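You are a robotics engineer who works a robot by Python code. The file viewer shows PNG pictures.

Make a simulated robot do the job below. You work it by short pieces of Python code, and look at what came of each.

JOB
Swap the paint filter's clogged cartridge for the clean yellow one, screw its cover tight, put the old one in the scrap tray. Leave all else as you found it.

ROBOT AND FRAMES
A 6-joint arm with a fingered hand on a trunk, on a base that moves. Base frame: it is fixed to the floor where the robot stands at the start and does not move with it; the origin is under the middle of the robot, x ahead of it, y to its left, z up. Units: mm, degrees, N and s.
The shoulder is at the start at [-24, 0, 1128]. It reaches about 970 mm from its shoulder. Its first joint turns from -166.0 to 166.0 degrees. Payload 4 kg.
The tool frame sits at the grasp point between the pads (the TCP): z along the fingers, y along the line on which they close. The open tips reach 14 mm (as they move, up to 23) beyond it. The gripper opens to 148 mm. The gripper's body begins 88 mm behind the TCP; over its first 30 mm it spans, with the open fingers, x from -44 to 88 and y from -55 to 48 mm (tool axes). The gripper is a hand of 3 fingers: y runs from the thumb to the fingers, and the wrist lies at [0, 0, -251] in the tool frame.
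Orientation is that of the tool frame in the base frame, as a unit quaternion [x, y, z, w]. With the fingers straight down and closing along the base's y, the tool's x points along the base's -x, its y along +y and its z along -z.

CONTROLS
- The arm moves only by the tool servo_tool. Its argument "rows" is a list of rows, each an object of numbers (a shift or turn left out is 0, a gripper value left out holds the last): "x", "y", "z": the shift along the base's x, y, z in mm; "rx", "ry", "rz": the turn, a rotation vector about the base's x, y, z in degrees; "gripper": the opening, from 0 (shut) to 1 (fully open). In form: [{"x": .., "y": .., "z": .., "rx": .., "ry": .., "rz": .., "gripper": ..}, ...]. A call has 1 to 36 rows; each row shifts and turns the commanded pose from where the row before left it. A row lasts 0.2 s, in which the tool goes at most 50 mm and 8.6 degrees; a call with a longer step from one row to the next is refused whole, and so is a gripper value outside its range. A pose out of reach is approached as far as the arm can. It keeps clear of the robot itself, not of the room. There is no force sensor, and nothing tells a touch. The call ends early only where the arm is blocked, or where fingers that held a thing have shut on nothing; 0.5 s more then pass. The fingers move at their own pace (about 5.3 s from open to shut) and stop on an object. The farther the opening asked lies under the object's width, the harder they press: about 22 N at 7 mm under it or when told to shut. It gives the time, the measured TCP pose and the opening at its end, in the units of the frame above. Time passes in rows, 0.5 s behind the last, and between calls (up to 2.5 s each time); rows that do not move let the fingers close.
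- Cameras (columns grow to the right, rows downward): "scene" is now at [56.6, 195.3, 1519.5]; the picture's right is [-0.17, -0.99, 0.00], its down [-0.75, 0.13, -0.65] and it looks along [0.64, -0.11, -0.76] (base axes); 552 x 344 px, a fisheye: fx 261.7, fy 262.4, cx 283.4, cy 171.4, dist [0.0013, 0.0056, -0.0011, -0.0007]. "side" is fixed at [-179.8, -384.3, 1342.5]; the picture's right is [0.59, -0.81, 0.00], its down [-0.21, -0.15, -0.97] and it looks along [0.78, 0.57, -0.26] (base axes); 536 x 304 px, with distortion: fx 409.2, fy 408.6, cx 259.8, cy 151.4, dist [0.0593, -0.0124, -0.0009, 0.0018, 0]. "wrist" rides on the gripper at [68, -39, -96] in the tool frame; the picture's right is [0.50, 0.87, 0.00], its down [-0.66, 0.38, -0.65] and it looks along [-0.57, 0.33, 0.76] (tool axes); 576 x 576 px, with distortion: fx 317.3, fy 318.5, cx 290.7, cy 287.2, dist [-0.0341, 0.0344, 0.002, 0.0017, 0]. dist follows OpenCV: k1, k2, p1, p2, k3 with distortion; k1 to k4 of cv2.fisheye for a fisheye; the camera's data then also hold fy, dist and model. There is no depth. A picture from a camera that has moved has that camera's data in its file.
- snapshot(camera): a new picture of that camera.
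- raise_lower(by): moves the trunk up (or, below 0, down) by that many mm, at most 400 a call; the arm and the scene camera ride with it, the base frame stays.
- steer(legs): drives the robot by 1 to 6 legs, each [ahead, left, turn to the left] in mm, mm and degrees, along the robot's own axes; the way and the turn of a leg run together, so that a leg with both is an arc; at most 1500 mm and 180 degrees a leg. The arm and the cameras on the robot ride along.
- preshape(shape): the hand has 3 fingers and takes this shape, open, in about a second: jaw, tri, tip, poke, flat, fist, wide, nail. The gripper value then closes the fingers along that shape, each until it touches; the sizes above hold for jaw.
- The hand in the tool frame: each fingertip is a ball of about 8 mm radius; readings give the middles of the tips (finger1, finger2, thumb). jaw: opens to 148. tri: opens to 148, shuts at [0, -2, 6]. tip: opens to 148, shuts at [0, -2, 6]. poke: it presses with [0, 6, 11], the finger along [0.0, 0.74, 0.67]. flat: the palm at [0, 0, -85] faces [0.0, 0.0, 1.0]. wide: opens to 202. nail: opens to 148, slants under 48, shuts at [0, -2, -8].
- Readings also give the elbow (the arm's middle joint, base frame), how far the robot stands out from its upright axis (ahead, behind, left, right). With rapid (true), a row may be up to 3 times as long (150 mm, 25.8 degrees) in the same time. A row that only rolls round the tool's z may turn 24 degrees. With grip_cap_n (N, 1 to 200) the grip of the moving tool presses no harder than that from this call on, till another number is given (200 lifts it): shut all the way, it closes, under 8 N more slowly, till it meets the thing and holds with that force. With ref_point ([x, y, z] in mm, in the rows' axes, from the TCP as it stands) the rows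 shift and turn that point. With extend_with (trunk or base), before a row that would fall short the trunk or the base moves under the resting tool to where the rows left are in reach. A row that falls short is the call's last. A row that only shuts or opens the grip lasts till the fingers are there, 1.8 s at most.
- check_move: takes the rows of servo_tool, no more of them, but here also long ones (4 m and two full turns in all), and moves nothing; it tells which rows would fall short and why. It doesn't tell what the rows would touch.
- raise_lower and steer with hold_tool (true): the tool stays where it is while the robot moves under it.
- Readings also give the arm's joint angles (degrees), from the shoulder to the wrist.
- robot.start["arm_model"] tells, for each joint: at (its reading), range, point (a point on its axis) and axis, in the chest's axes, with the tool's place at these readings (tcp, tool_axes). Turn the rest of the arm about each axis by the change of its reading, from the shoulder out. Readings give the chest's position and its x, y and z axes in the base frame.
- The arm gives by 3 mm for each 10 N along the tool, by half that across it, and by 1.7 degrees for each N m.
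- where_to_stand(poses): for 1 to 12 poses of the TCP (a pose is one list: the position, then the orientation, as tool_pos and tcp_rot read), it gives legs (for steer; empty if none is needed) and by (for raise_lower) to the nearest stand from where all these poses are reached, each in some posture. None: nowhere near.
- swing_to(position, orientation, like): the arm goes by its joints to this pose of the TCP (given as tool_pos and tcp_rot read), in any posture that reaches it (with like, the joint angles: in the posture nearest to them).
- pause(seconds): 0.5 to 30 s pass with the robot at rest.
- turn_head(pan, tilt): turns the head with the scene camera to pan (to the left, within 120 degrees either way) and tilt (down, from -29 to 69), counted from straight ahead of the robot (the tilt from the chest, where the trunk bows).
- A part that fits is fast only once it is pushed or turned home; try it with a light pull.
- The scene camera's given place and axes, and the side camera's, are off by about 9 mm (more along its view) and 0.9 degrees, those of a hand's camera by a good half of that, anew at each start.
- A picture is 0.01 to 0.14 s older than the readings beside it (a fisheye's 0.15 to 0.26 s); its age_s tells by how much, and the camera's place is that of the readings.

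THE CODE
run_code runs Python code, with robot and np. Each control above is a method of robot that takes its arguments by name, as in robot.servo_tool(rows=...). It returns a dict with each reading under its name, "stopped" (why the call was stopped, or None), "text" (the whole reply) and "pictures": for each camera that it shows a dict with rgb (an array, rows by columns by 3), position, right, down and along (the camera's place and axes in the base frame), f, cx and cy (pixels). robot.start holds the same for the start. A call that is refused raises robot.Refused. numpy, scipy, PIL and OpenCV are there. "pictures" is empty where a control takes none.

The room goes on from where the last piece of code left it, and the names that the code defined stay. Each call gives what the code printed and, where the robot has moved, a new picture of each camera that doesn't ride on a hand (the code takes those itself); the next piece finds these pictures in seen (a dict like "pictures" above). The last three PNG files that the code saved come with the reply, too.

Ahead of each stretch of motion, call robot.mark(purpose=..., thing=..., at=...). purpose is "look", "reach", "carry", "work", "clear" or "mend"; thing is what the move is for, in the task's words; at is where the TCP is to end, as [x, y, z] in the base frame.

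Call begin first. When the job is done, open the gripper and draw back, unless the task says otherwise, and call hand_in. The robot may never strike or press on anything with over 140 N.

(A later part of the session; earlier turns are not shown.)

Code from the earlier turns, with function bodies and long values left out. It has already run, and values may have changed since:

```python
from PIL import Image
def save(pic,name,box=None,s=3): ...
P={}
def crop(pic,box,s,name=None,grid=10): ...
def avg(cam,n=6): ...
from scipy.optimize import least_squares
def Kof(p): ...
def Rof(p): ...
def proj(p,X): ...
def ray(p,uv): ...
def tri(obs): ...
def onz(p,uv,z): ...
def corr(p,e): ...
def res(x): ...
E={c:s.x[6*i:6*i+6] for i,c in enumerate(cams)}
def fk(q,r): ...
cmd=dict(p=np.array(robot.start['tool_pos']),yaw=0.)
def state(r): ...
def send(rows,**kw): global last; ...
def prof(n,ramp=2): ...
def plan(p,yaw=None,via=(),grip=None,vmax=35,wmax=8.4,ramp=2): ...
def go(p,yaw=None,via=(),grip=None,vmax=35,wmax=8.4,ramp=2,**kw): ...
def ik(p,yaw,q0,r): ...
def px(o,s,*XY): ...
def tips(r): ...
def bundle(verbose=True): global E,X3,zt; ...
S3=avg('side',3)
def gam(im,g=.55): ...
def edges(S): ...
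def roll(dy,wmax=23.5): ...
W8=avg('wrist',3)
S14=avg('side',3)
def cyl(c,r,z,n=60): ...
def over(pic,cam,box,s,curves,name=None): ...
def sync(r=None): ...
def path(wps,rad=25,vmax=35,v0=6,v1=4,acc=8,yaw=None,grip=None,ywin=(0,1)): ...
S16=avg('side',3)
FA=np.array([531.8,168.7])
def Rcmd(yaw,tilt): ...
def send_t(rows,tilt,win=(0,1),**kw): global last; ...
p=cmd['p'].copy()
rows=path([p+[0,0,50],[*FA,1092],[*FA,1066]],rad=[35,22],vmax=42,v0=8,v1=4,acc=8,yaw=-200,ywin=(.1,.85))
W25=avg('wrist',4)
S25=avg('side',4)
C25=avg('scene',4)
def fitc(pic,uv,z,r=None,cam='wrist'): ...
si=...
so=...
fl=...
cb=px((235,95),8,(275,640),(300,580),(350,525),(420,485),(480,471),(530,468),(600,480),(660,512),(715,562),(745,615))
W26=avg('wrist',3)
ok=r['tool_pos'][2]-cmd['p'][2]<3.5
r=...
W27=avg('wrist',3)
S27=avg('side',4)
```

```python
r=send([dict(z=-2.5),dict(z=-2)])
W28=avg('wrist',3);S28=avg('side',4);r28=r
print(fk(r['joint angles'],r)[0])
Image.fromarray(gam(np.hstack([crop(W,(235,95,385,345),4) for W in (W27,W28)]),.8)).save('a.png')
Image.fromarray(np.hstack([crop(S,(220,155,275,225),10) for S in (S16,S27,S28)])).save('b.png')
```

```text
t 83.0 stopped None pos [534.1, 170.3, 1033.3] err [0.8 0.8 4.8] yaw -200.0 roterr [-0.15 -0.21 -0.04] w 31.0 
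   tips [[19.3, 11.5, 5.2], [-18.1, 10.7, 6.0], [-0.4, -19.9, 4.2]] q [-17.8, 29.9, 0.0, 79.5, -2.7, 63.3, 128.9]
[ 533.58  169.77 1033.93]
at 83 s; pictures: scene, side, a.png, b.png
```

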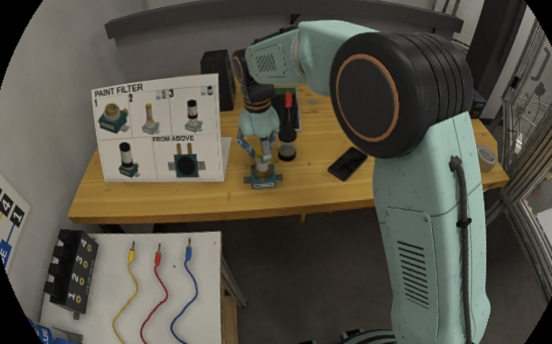

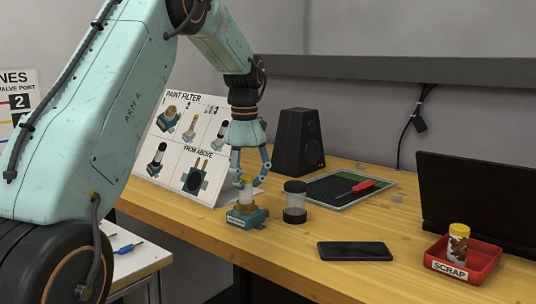

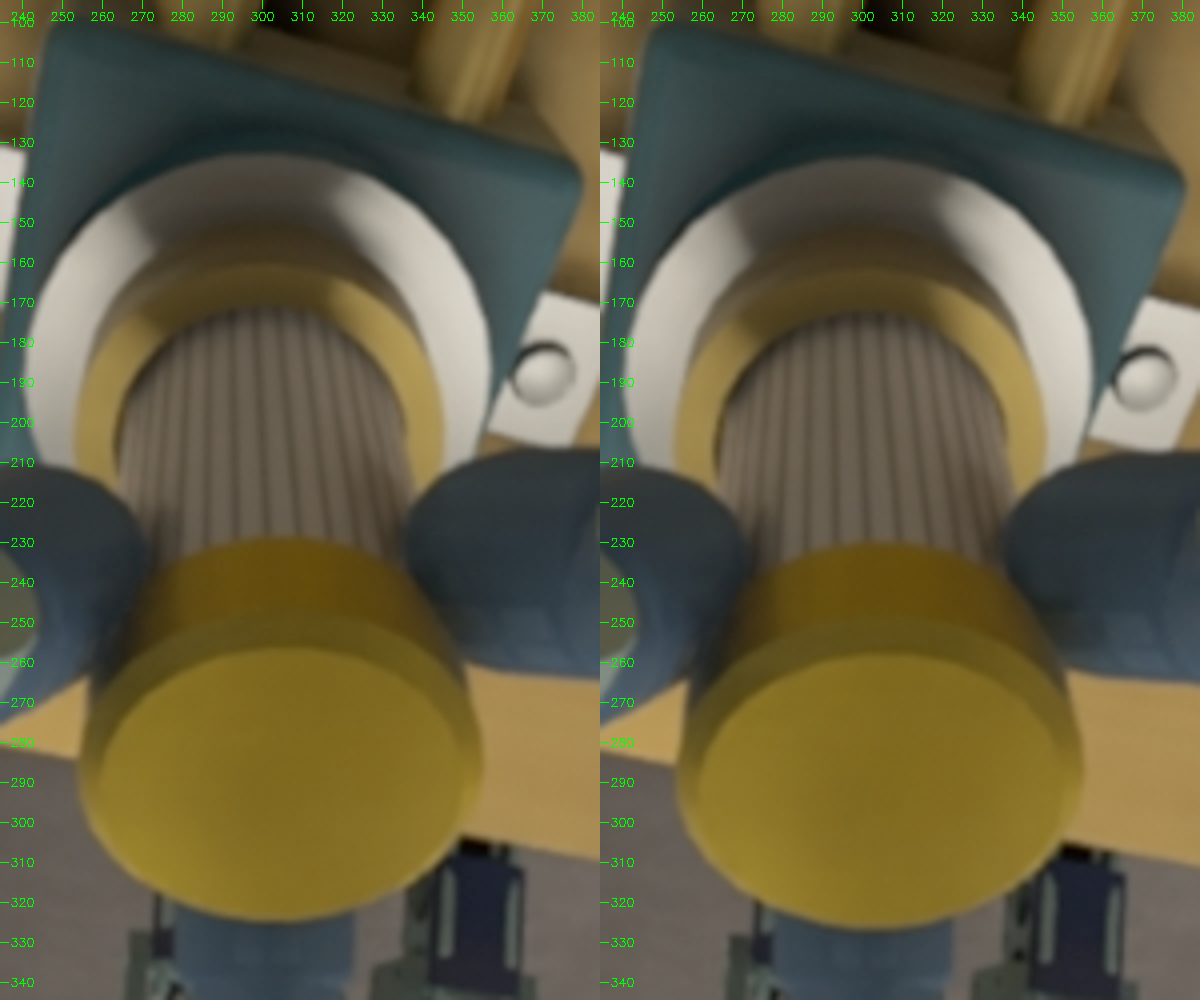

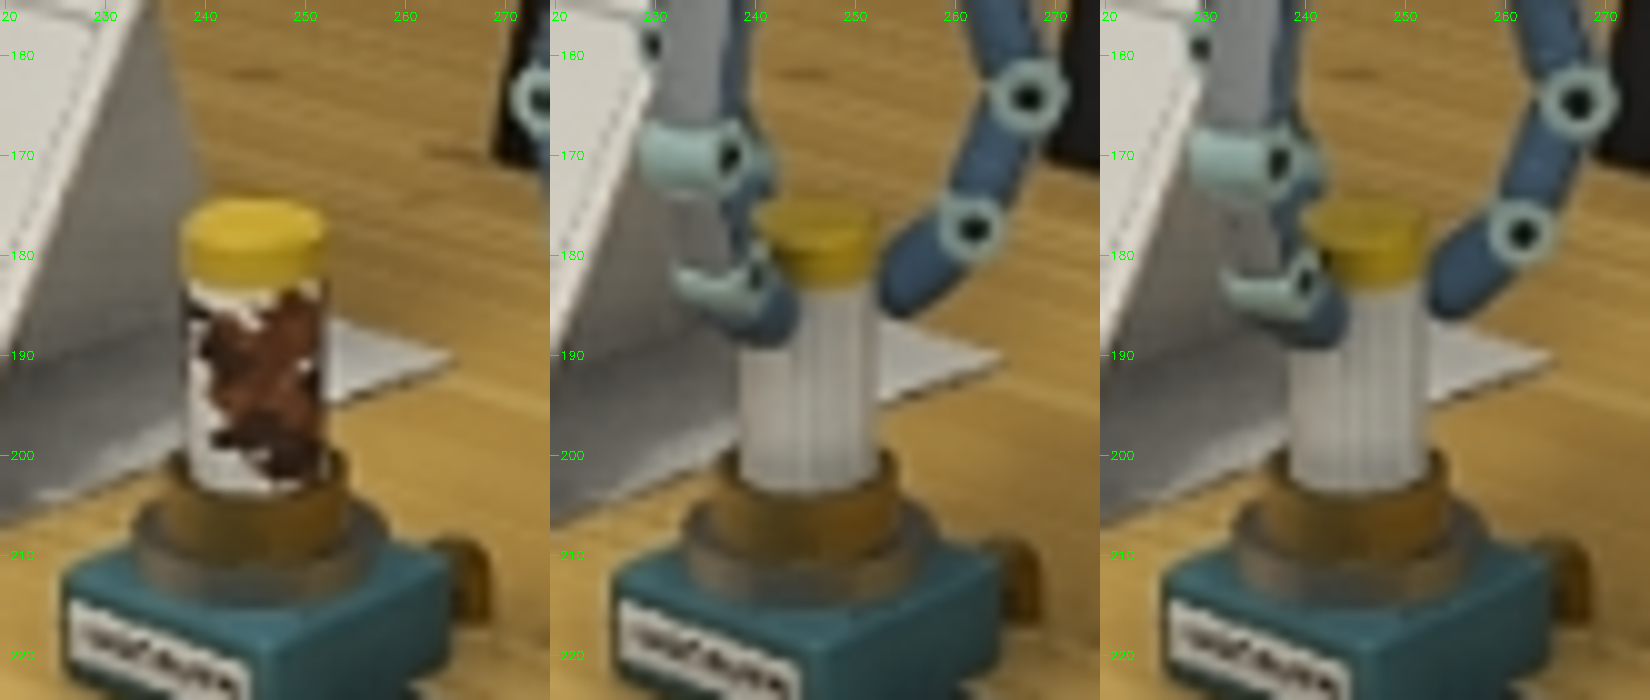

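```python
robot.mark(purpose='clear',thing="clean yellow cartridge",at=[533,169,1075])
r=send([dict(z=4.5),dict(gripper=46/148)])
sync();p=cmd['p'].copy();print(p)
robot.mark(purpose='reach',thing="paint filter's cover",at=[616.3,84.6,1016.5])
rows=path([[p[0],p[1],1080],[616.3,84.6,1072],[616.3,84.6,1016.5]],rad=[18,28],vmax=24,v0=8,v1=5,acc=7,yaw=-100,grip=70,ywin=(.1,.95))
r=send(rows)
W29=avg('wrist',3);S29=avg('side',4);r29=r
print(fk(r['joint angles'],r)[0])
save(W29,'a.png',s=2);crop(S29,(215,140,345,240),10,'c.png');
```

```text
t 84.0 stopped None pos [533.9, 170.2, 1033.7] err [0.6 0.7 0.7] yaw -200.0 roterr [-0.25 -0.07 -0.04] w 46.1 
   tips [[26.8, 15.3, 5.4], [-25.8, 16.1, 4.5], [-0.5, -30.3, 6.0]] q [-17.8, 29.9, 0.0, 79.5, -2.7, 63.6, 128.9]
[ 533.31  169.87 1033.57]
t 87.5 stopped None pos [616.4, 83.1, 1015.9] err [ 0.1 -1.5 -0.6] yaw -100.0 roterr [-0.24  0.1  -0.14] w 69.6 
   tips [[36.4, 20.9, 5.8], [-37.2, 22.3, 6.4], [-0.1, -42.7, 6.1]] q [-7.8, 41.4, 0.0, 60.6, -1.2, 70.6, 18.4]
[ 616.47   83.47 1016.84]
at 87 s; pictures: scene, side, a.png, c.png
```

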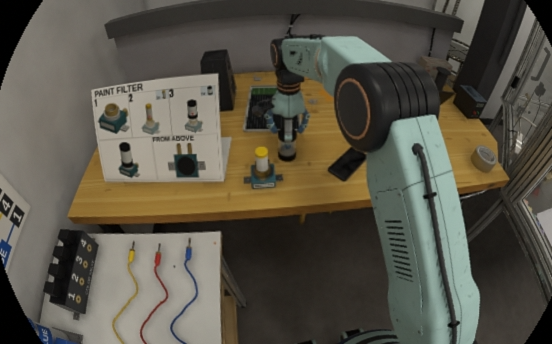

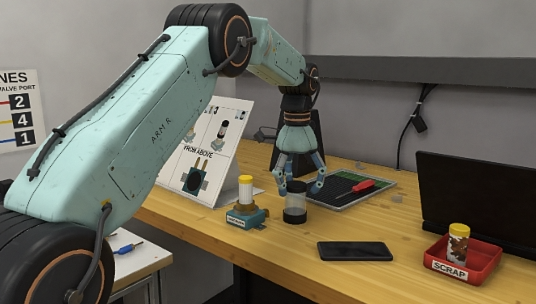

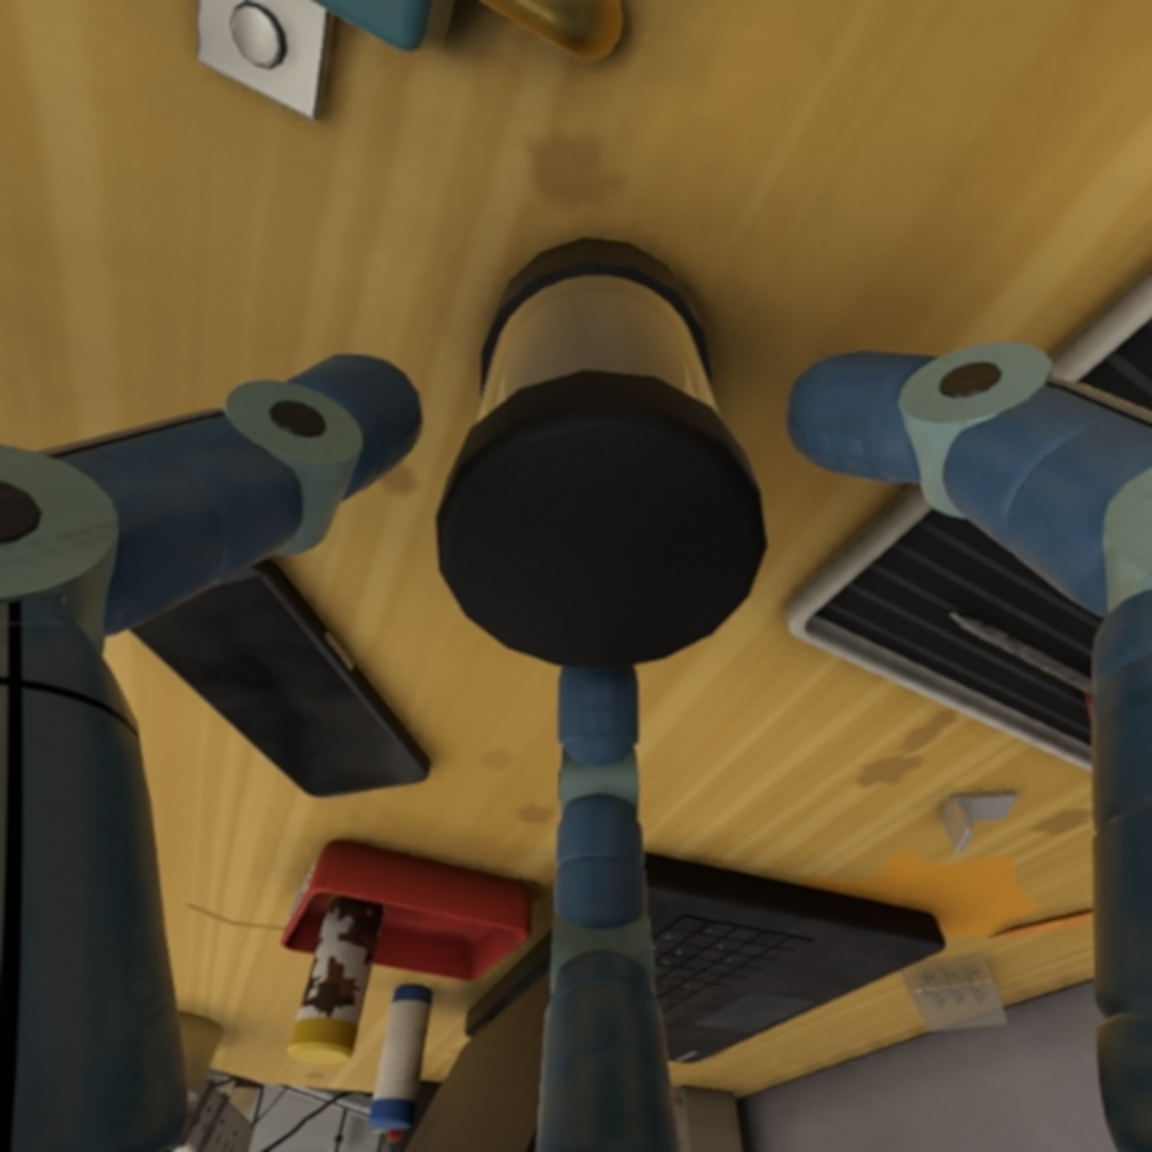

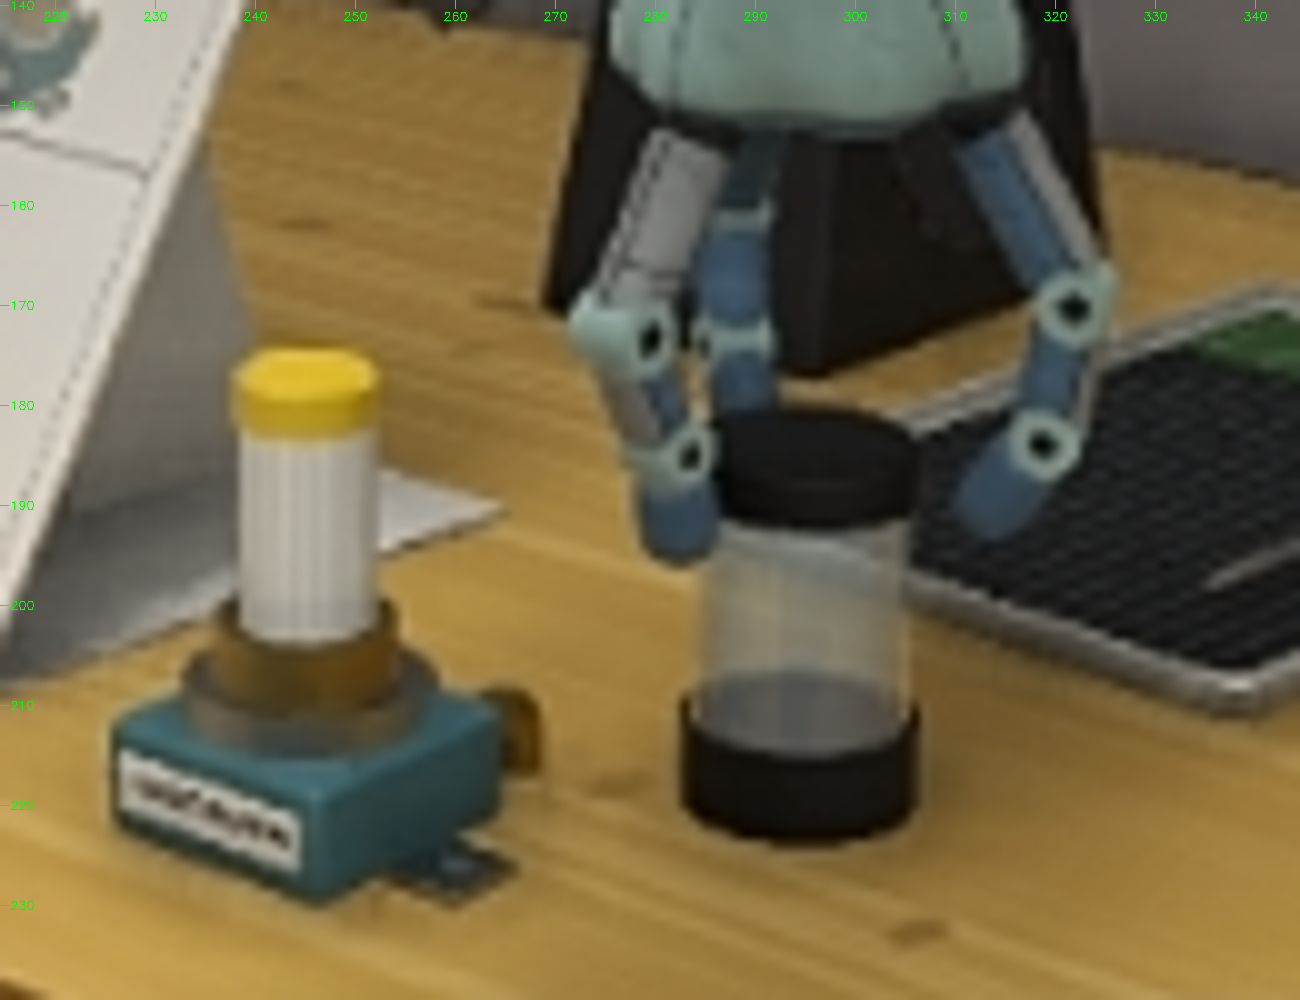

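```python
r=send([dict(gripper=44/148)])
W30=avg('wrist',3);r30=r
cmd['p']=cmd['p']+[-.1,-.9,-.2]
robot.mark(purpose='carry',thing="paint filter's cover",at=[*FA,1064])
p=cmd['p'].copy()
rows=path([[p[0],p[1],1138],[*FA,1162],[*FA,1140]],rad=[55,16],vmax=24,v0=6,v1=5,acc=5,yaw=15,ywin=(.1,1))
r=send(rows)
W31=avg('wrist',3);S31=avg('side',4);C31=avg('scene',3);r31=r
print(fk(r['joint angles'],r)[0])
save(W31,'a.png',s=2);crop(S31,(215,120,285,240),9,'b.png');crop(C31,(235,105,295,195),11,'c.png');
```

```text
t 88.3 stopped None pos [616.5, 83.2, 1015.7] err [ 0.2 -1.4 -0.8] yaw -100.0 roterr [-0.24  0.1  -0.23] w 51.7 
   tips [[28.0, 15.5, 5.7], [-29.2, 15.8, 5.5], [1.1, -31.8, 5.2]] q [-7.8, 41.4, 0.0, 60.6, -1.2, 70.6, 18.5]
t 92.0 stopped None pos [531.0, 169.6, 1141.5] err [-0.8  0.9  1.5] yaw 15.0 roterr [ 0.    0.   -0.05] w 52.2 
   tips [[28.0, 15.5, 5.7], [-28.5, 17.1, 4.8], [1.1, -31.8, 5.2]] q [-18.2, 25.6, 0.0, 68.6, -2.4, 78.7, -86.4]
[ 531.83  169.28 1141.58]
at 92 s; pictures: scene, side, a.png, b.png, c.png
```

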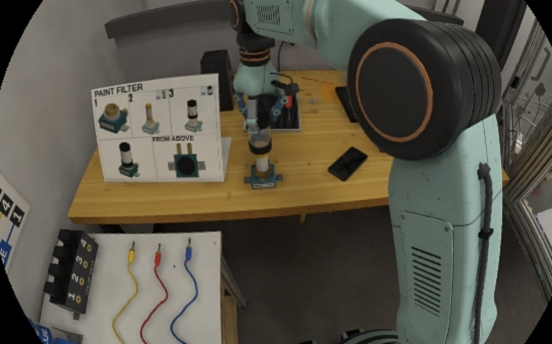

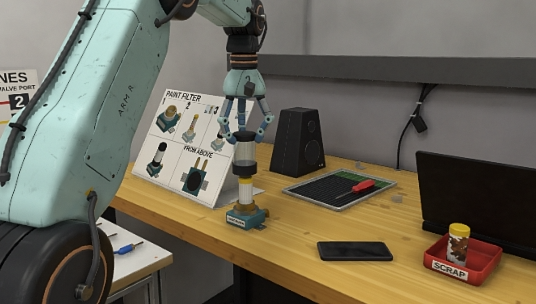

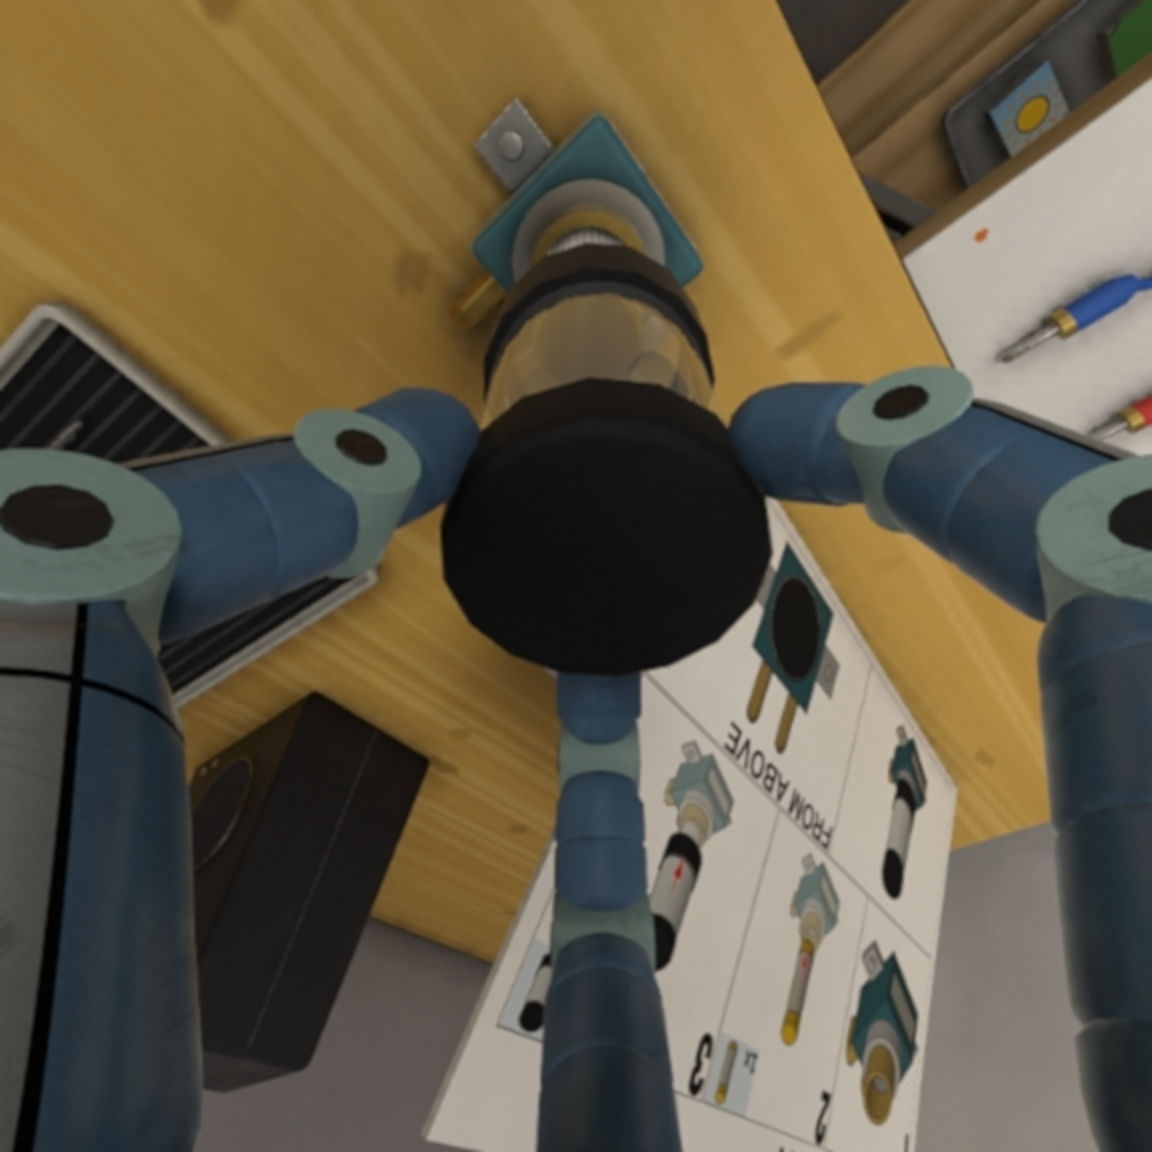

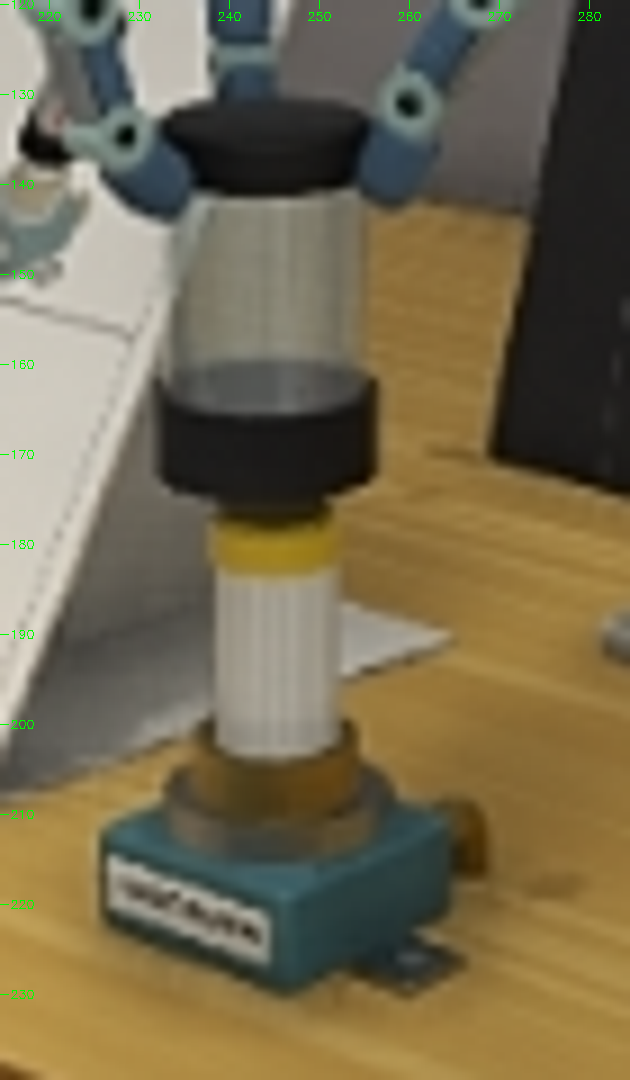

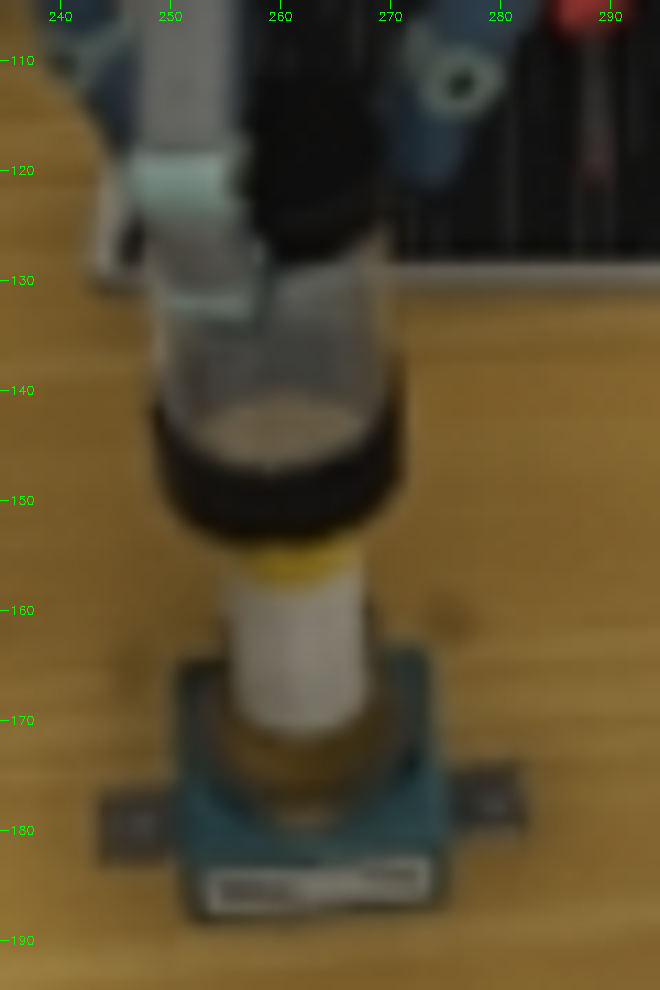

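```python
r=send([dict(x=.4,y=-.9,z=-6),dict(z=-11),dict(z=-15),dict(z=-15),dict(z=-12),dict(z=-6)])
W32=avg('wrist',4);S32=avg('side',4);C32=avg('scene',3);r32=r
print(fk(r['joint angles'],r)[0])
Image.fromarray(gam(np.hstack([crop(W,(205,55,395,345),4) for W in (W8,W32)]),.6)).save('a.png')
Image.fromarray(np.hstack([crop(S,(220,150,275,225),12) for S in (S14,S32)])).save('b.png')
Image.fromarray(np.hstack([crop(S,(240,125,290,195),12) for S in (P['scene'],C32)])).save('c.png')
```

```text
t 93.7 stopped None pos [532.1, 167.9, 1076.1] err [-0.1  0.1  1.1] yaw 15.0 roterr [ 0.    0.   -0.18] w 52.2 
   tips [[28.0, 15.5, 5.7], [-28.5, 17.1, 4.8], [1.1, -31.8, 5.2]] q [-17.8, 27.5, 0.0, 76.4, -2.5, 69.1, -86.3]
[ 531.42  167.75 1075.69]
at 94 s; pictures: scene, side, a.png, b.png, c.png
```

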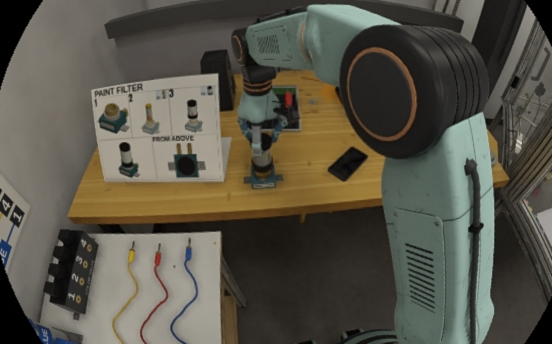

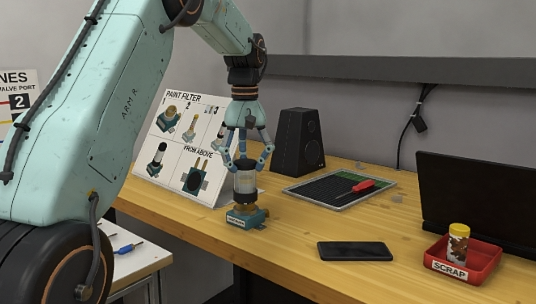

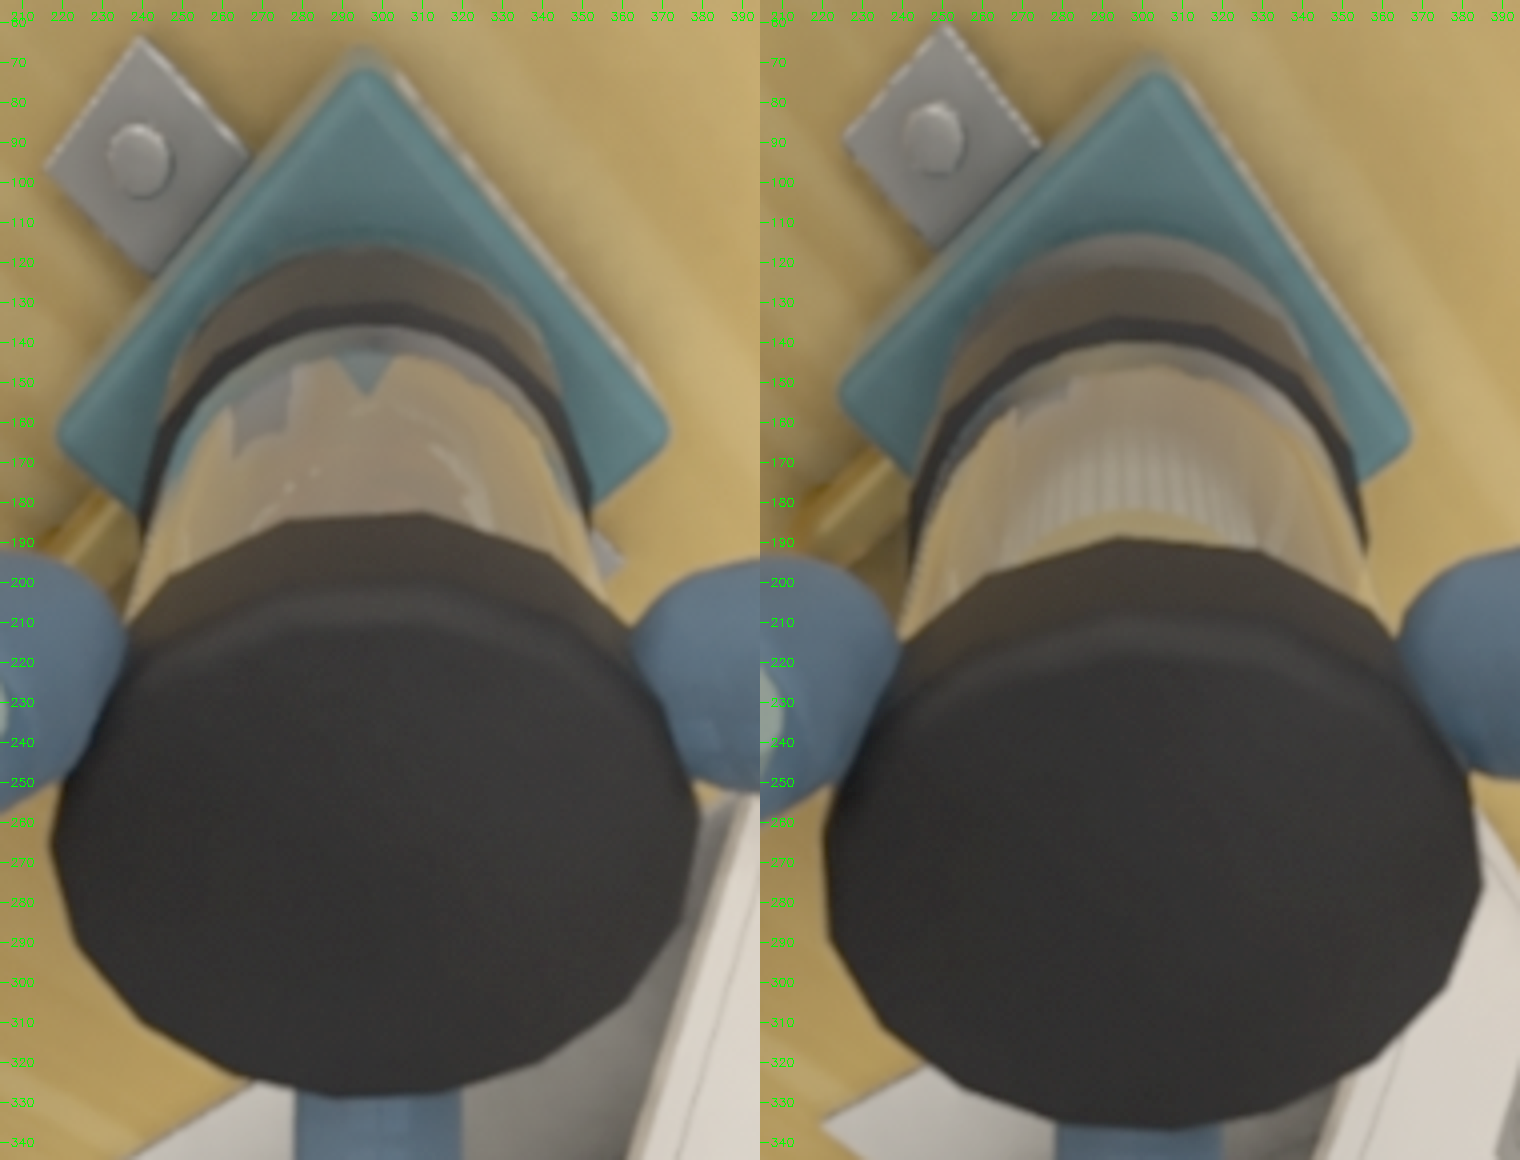

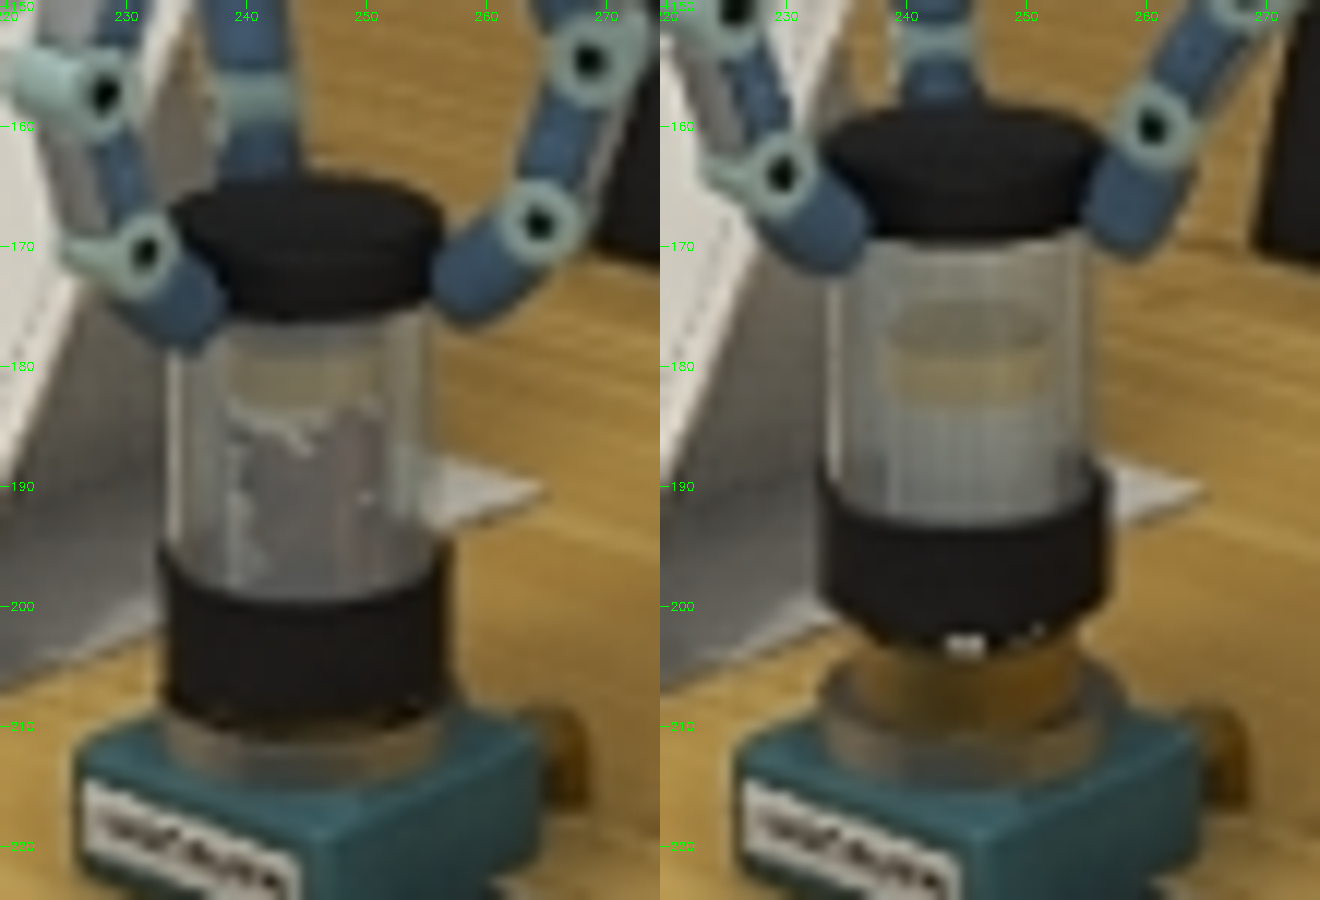

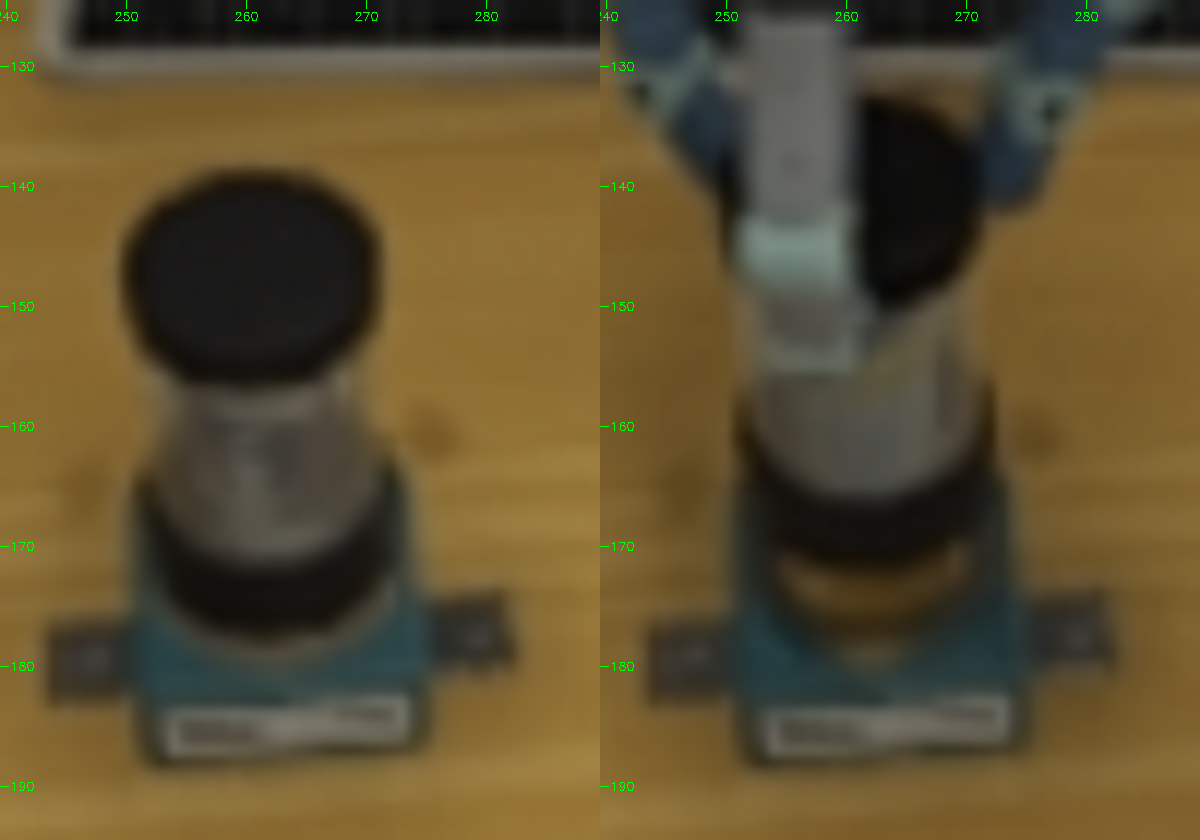

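```python
r=send([dict(x=.1,y=-.1,z=-4),dict(z=-4.5),dict(z=-4),dict(z=-2.5),dict(z=-1.5)])
W33=avg('wrist',4);S33=avg('side',4);r33=r
print(fk(r['joint angles'],r)[0],edges(S33),edges(S14),edges(S3))
Image.fromarray(gam(np.hstack([crop(W,(205,55,395,345),4) for W in (W32,W33)]),.6)).save('a.png')
Image.fromarray(np.hstack([crop(S,(220,150,275,225),12) for S in (S14,S33)])).save('b.png')
```

```text
t 94.9 stopped None pos [531.9, 168.5, 1061.0] err [-0.4  0.8  2.5] yaw 15.0 roterr [ 0.    0.   -0.18] w 51.7 
   tips [[28.0, 15.5, 5.7], [-28.4, 15.6, 5.0], [1.1, -31.8, 5.2]] q [-17.7, 28.3, 0.0, 77.6, -2.5, 67.0, -86.3]
[ 532.36  167.83 1060.67] [163.8  176.15 199.19 211.41] [163.74 176.52 199.71 211.45] [166.28 178.79 201.67 211.54]
at 95 s; pictures: scene, side, a.png, b.png
```

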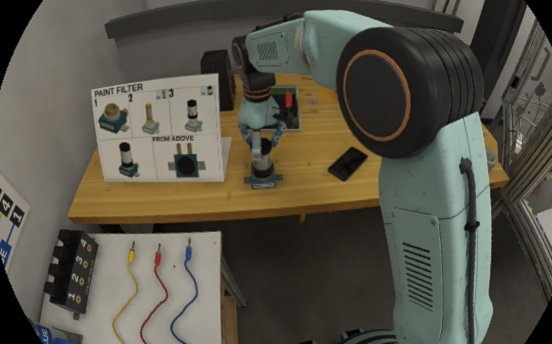

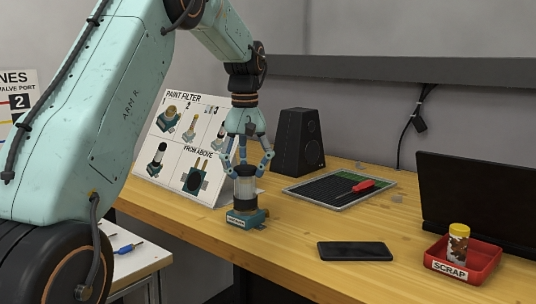

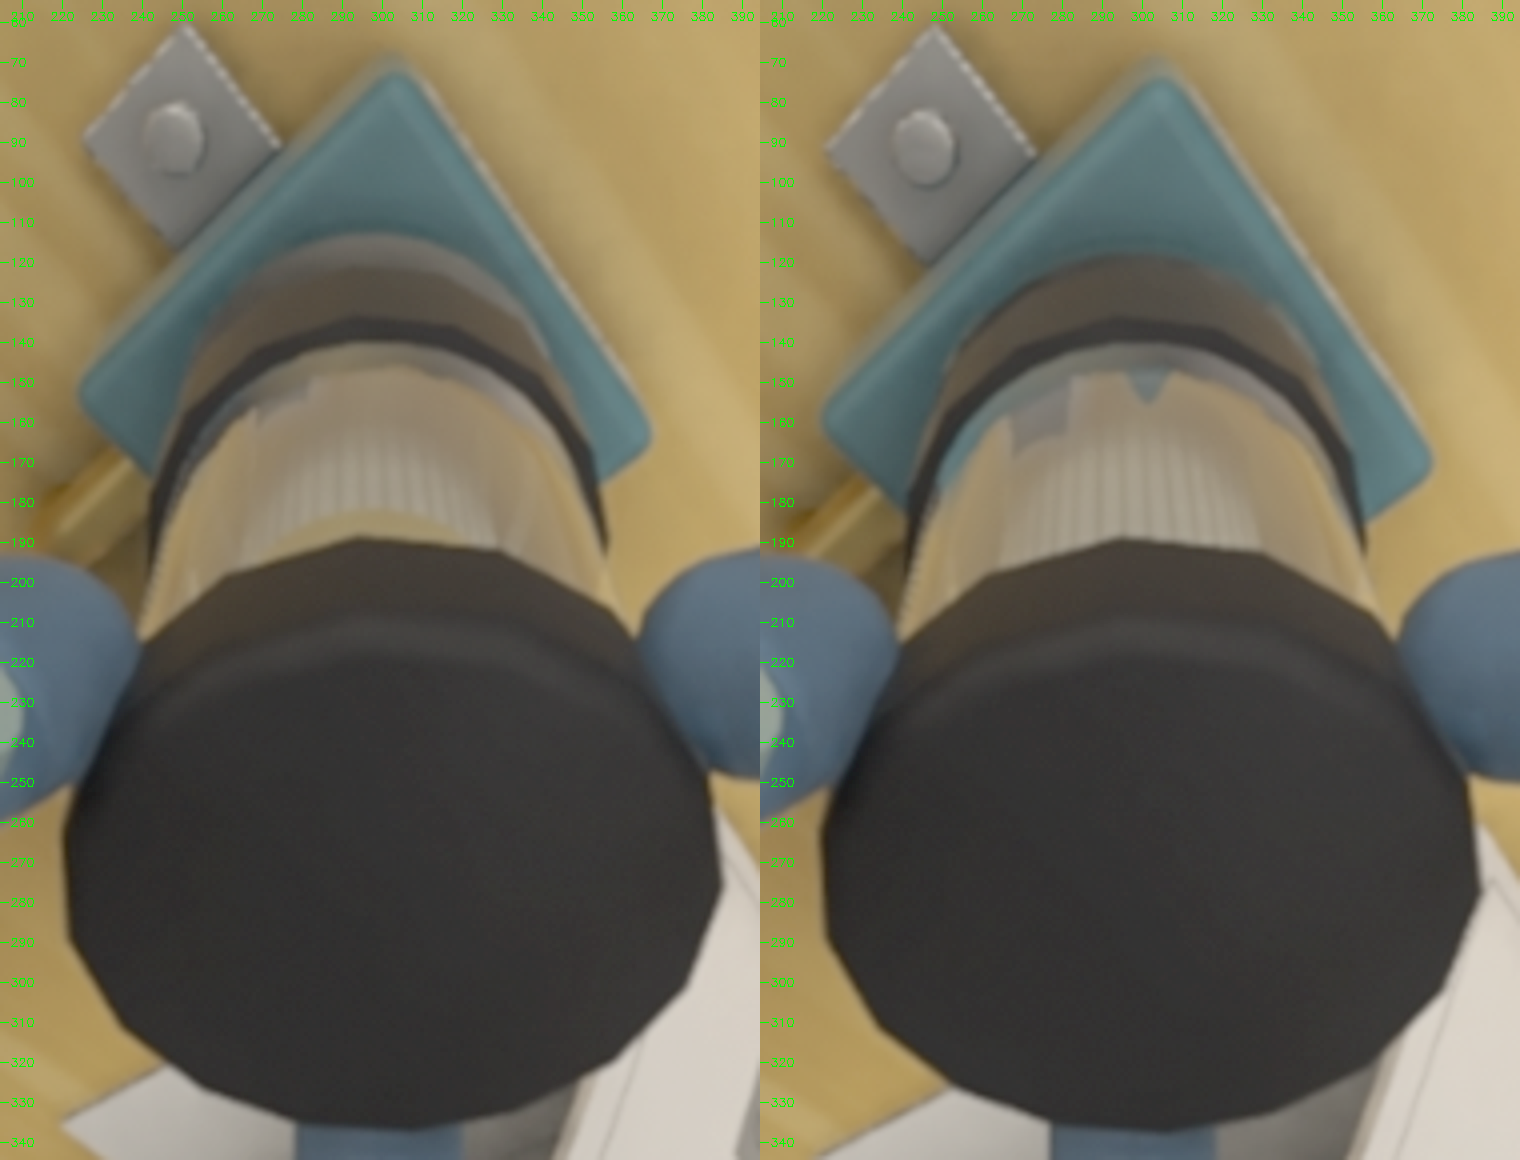

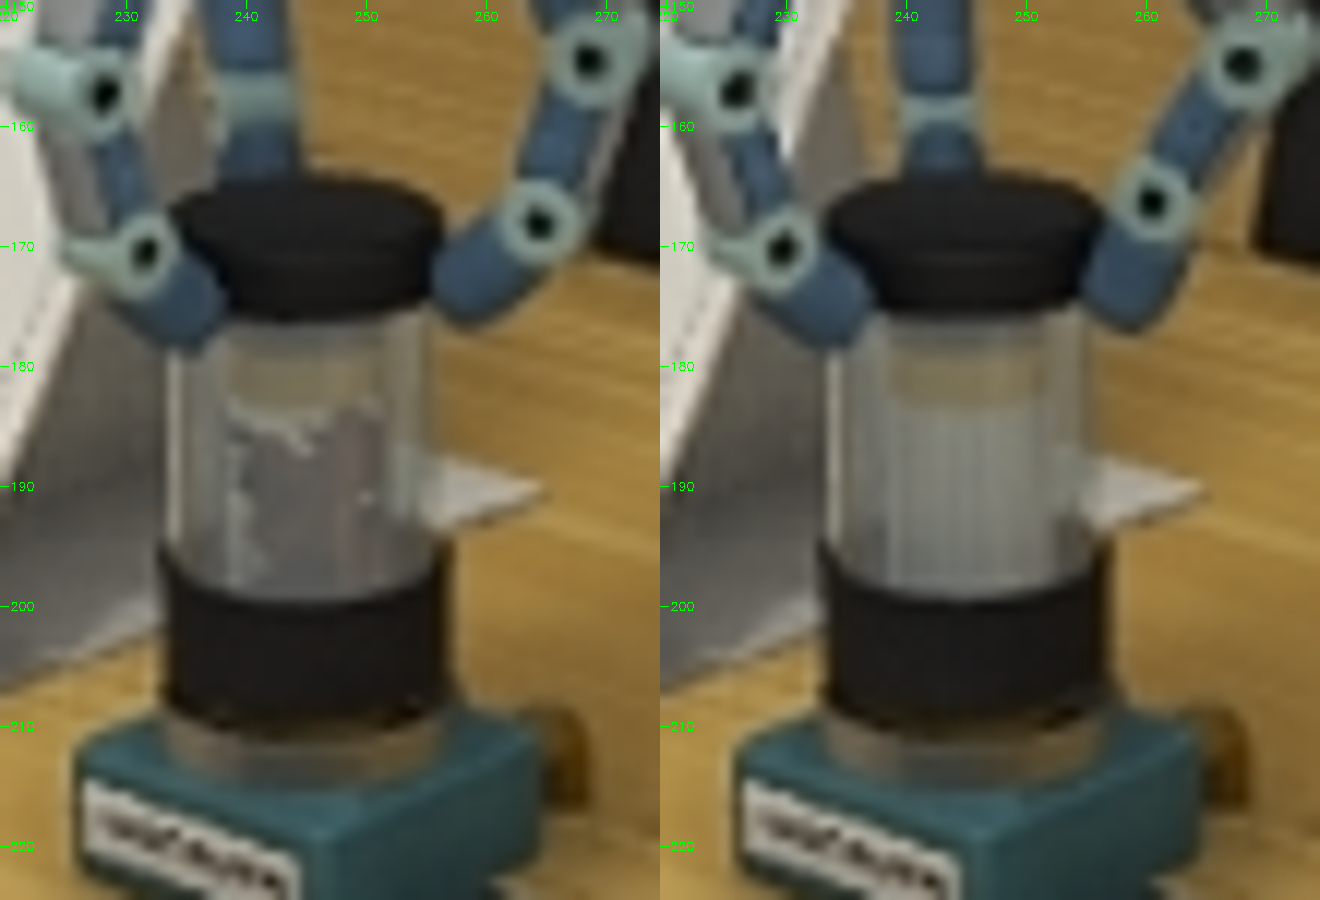

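```python
robot.mark(purpose='work',thing="paint filter's cover",at=[*FA,1058])
r=send([dict(rz=-4,z=-.5),dict(rz=-8,z=-.5),dict(rz=-8,z=-.4),dict(rz=-8,z=-.3)]+roll(-222,18))
W34=avg('wrist',4);S34=avg('side',4);r34=r
print(fk(r['joint angles'],r)[0],edges(S34))
Image.fromarray(gam(np.hstack([crop(W,(205,55,395,345),4) for W in (W33,W34)]),.6)).save('a.png')
Image.fromarray(np.hstack([crop(S,(220,150,275,225),12) for S in (S33,S34)])).save('b.png')
```

```text
t 98.9 stopped None pos [533.3, 168.4, 1059.4] err [1.  0.7 2.6] yaw -235.0 roterr [ 0.05 -0.15 -0.03] w 51.7 
   tips [[27.6, 15.2, 4.7], [-28.2, 15.4, 5.1], [1.1, -31.8, 5.2]] q [-17.8, 28.4, 0.0, 77.7, -2.5, 66.7, 163.7]
[ 532.47  168.94 1059.19] [164.28 176.7  199.84 211.55]
at 99 s; pictures: scene, side, a.png, b.png
```

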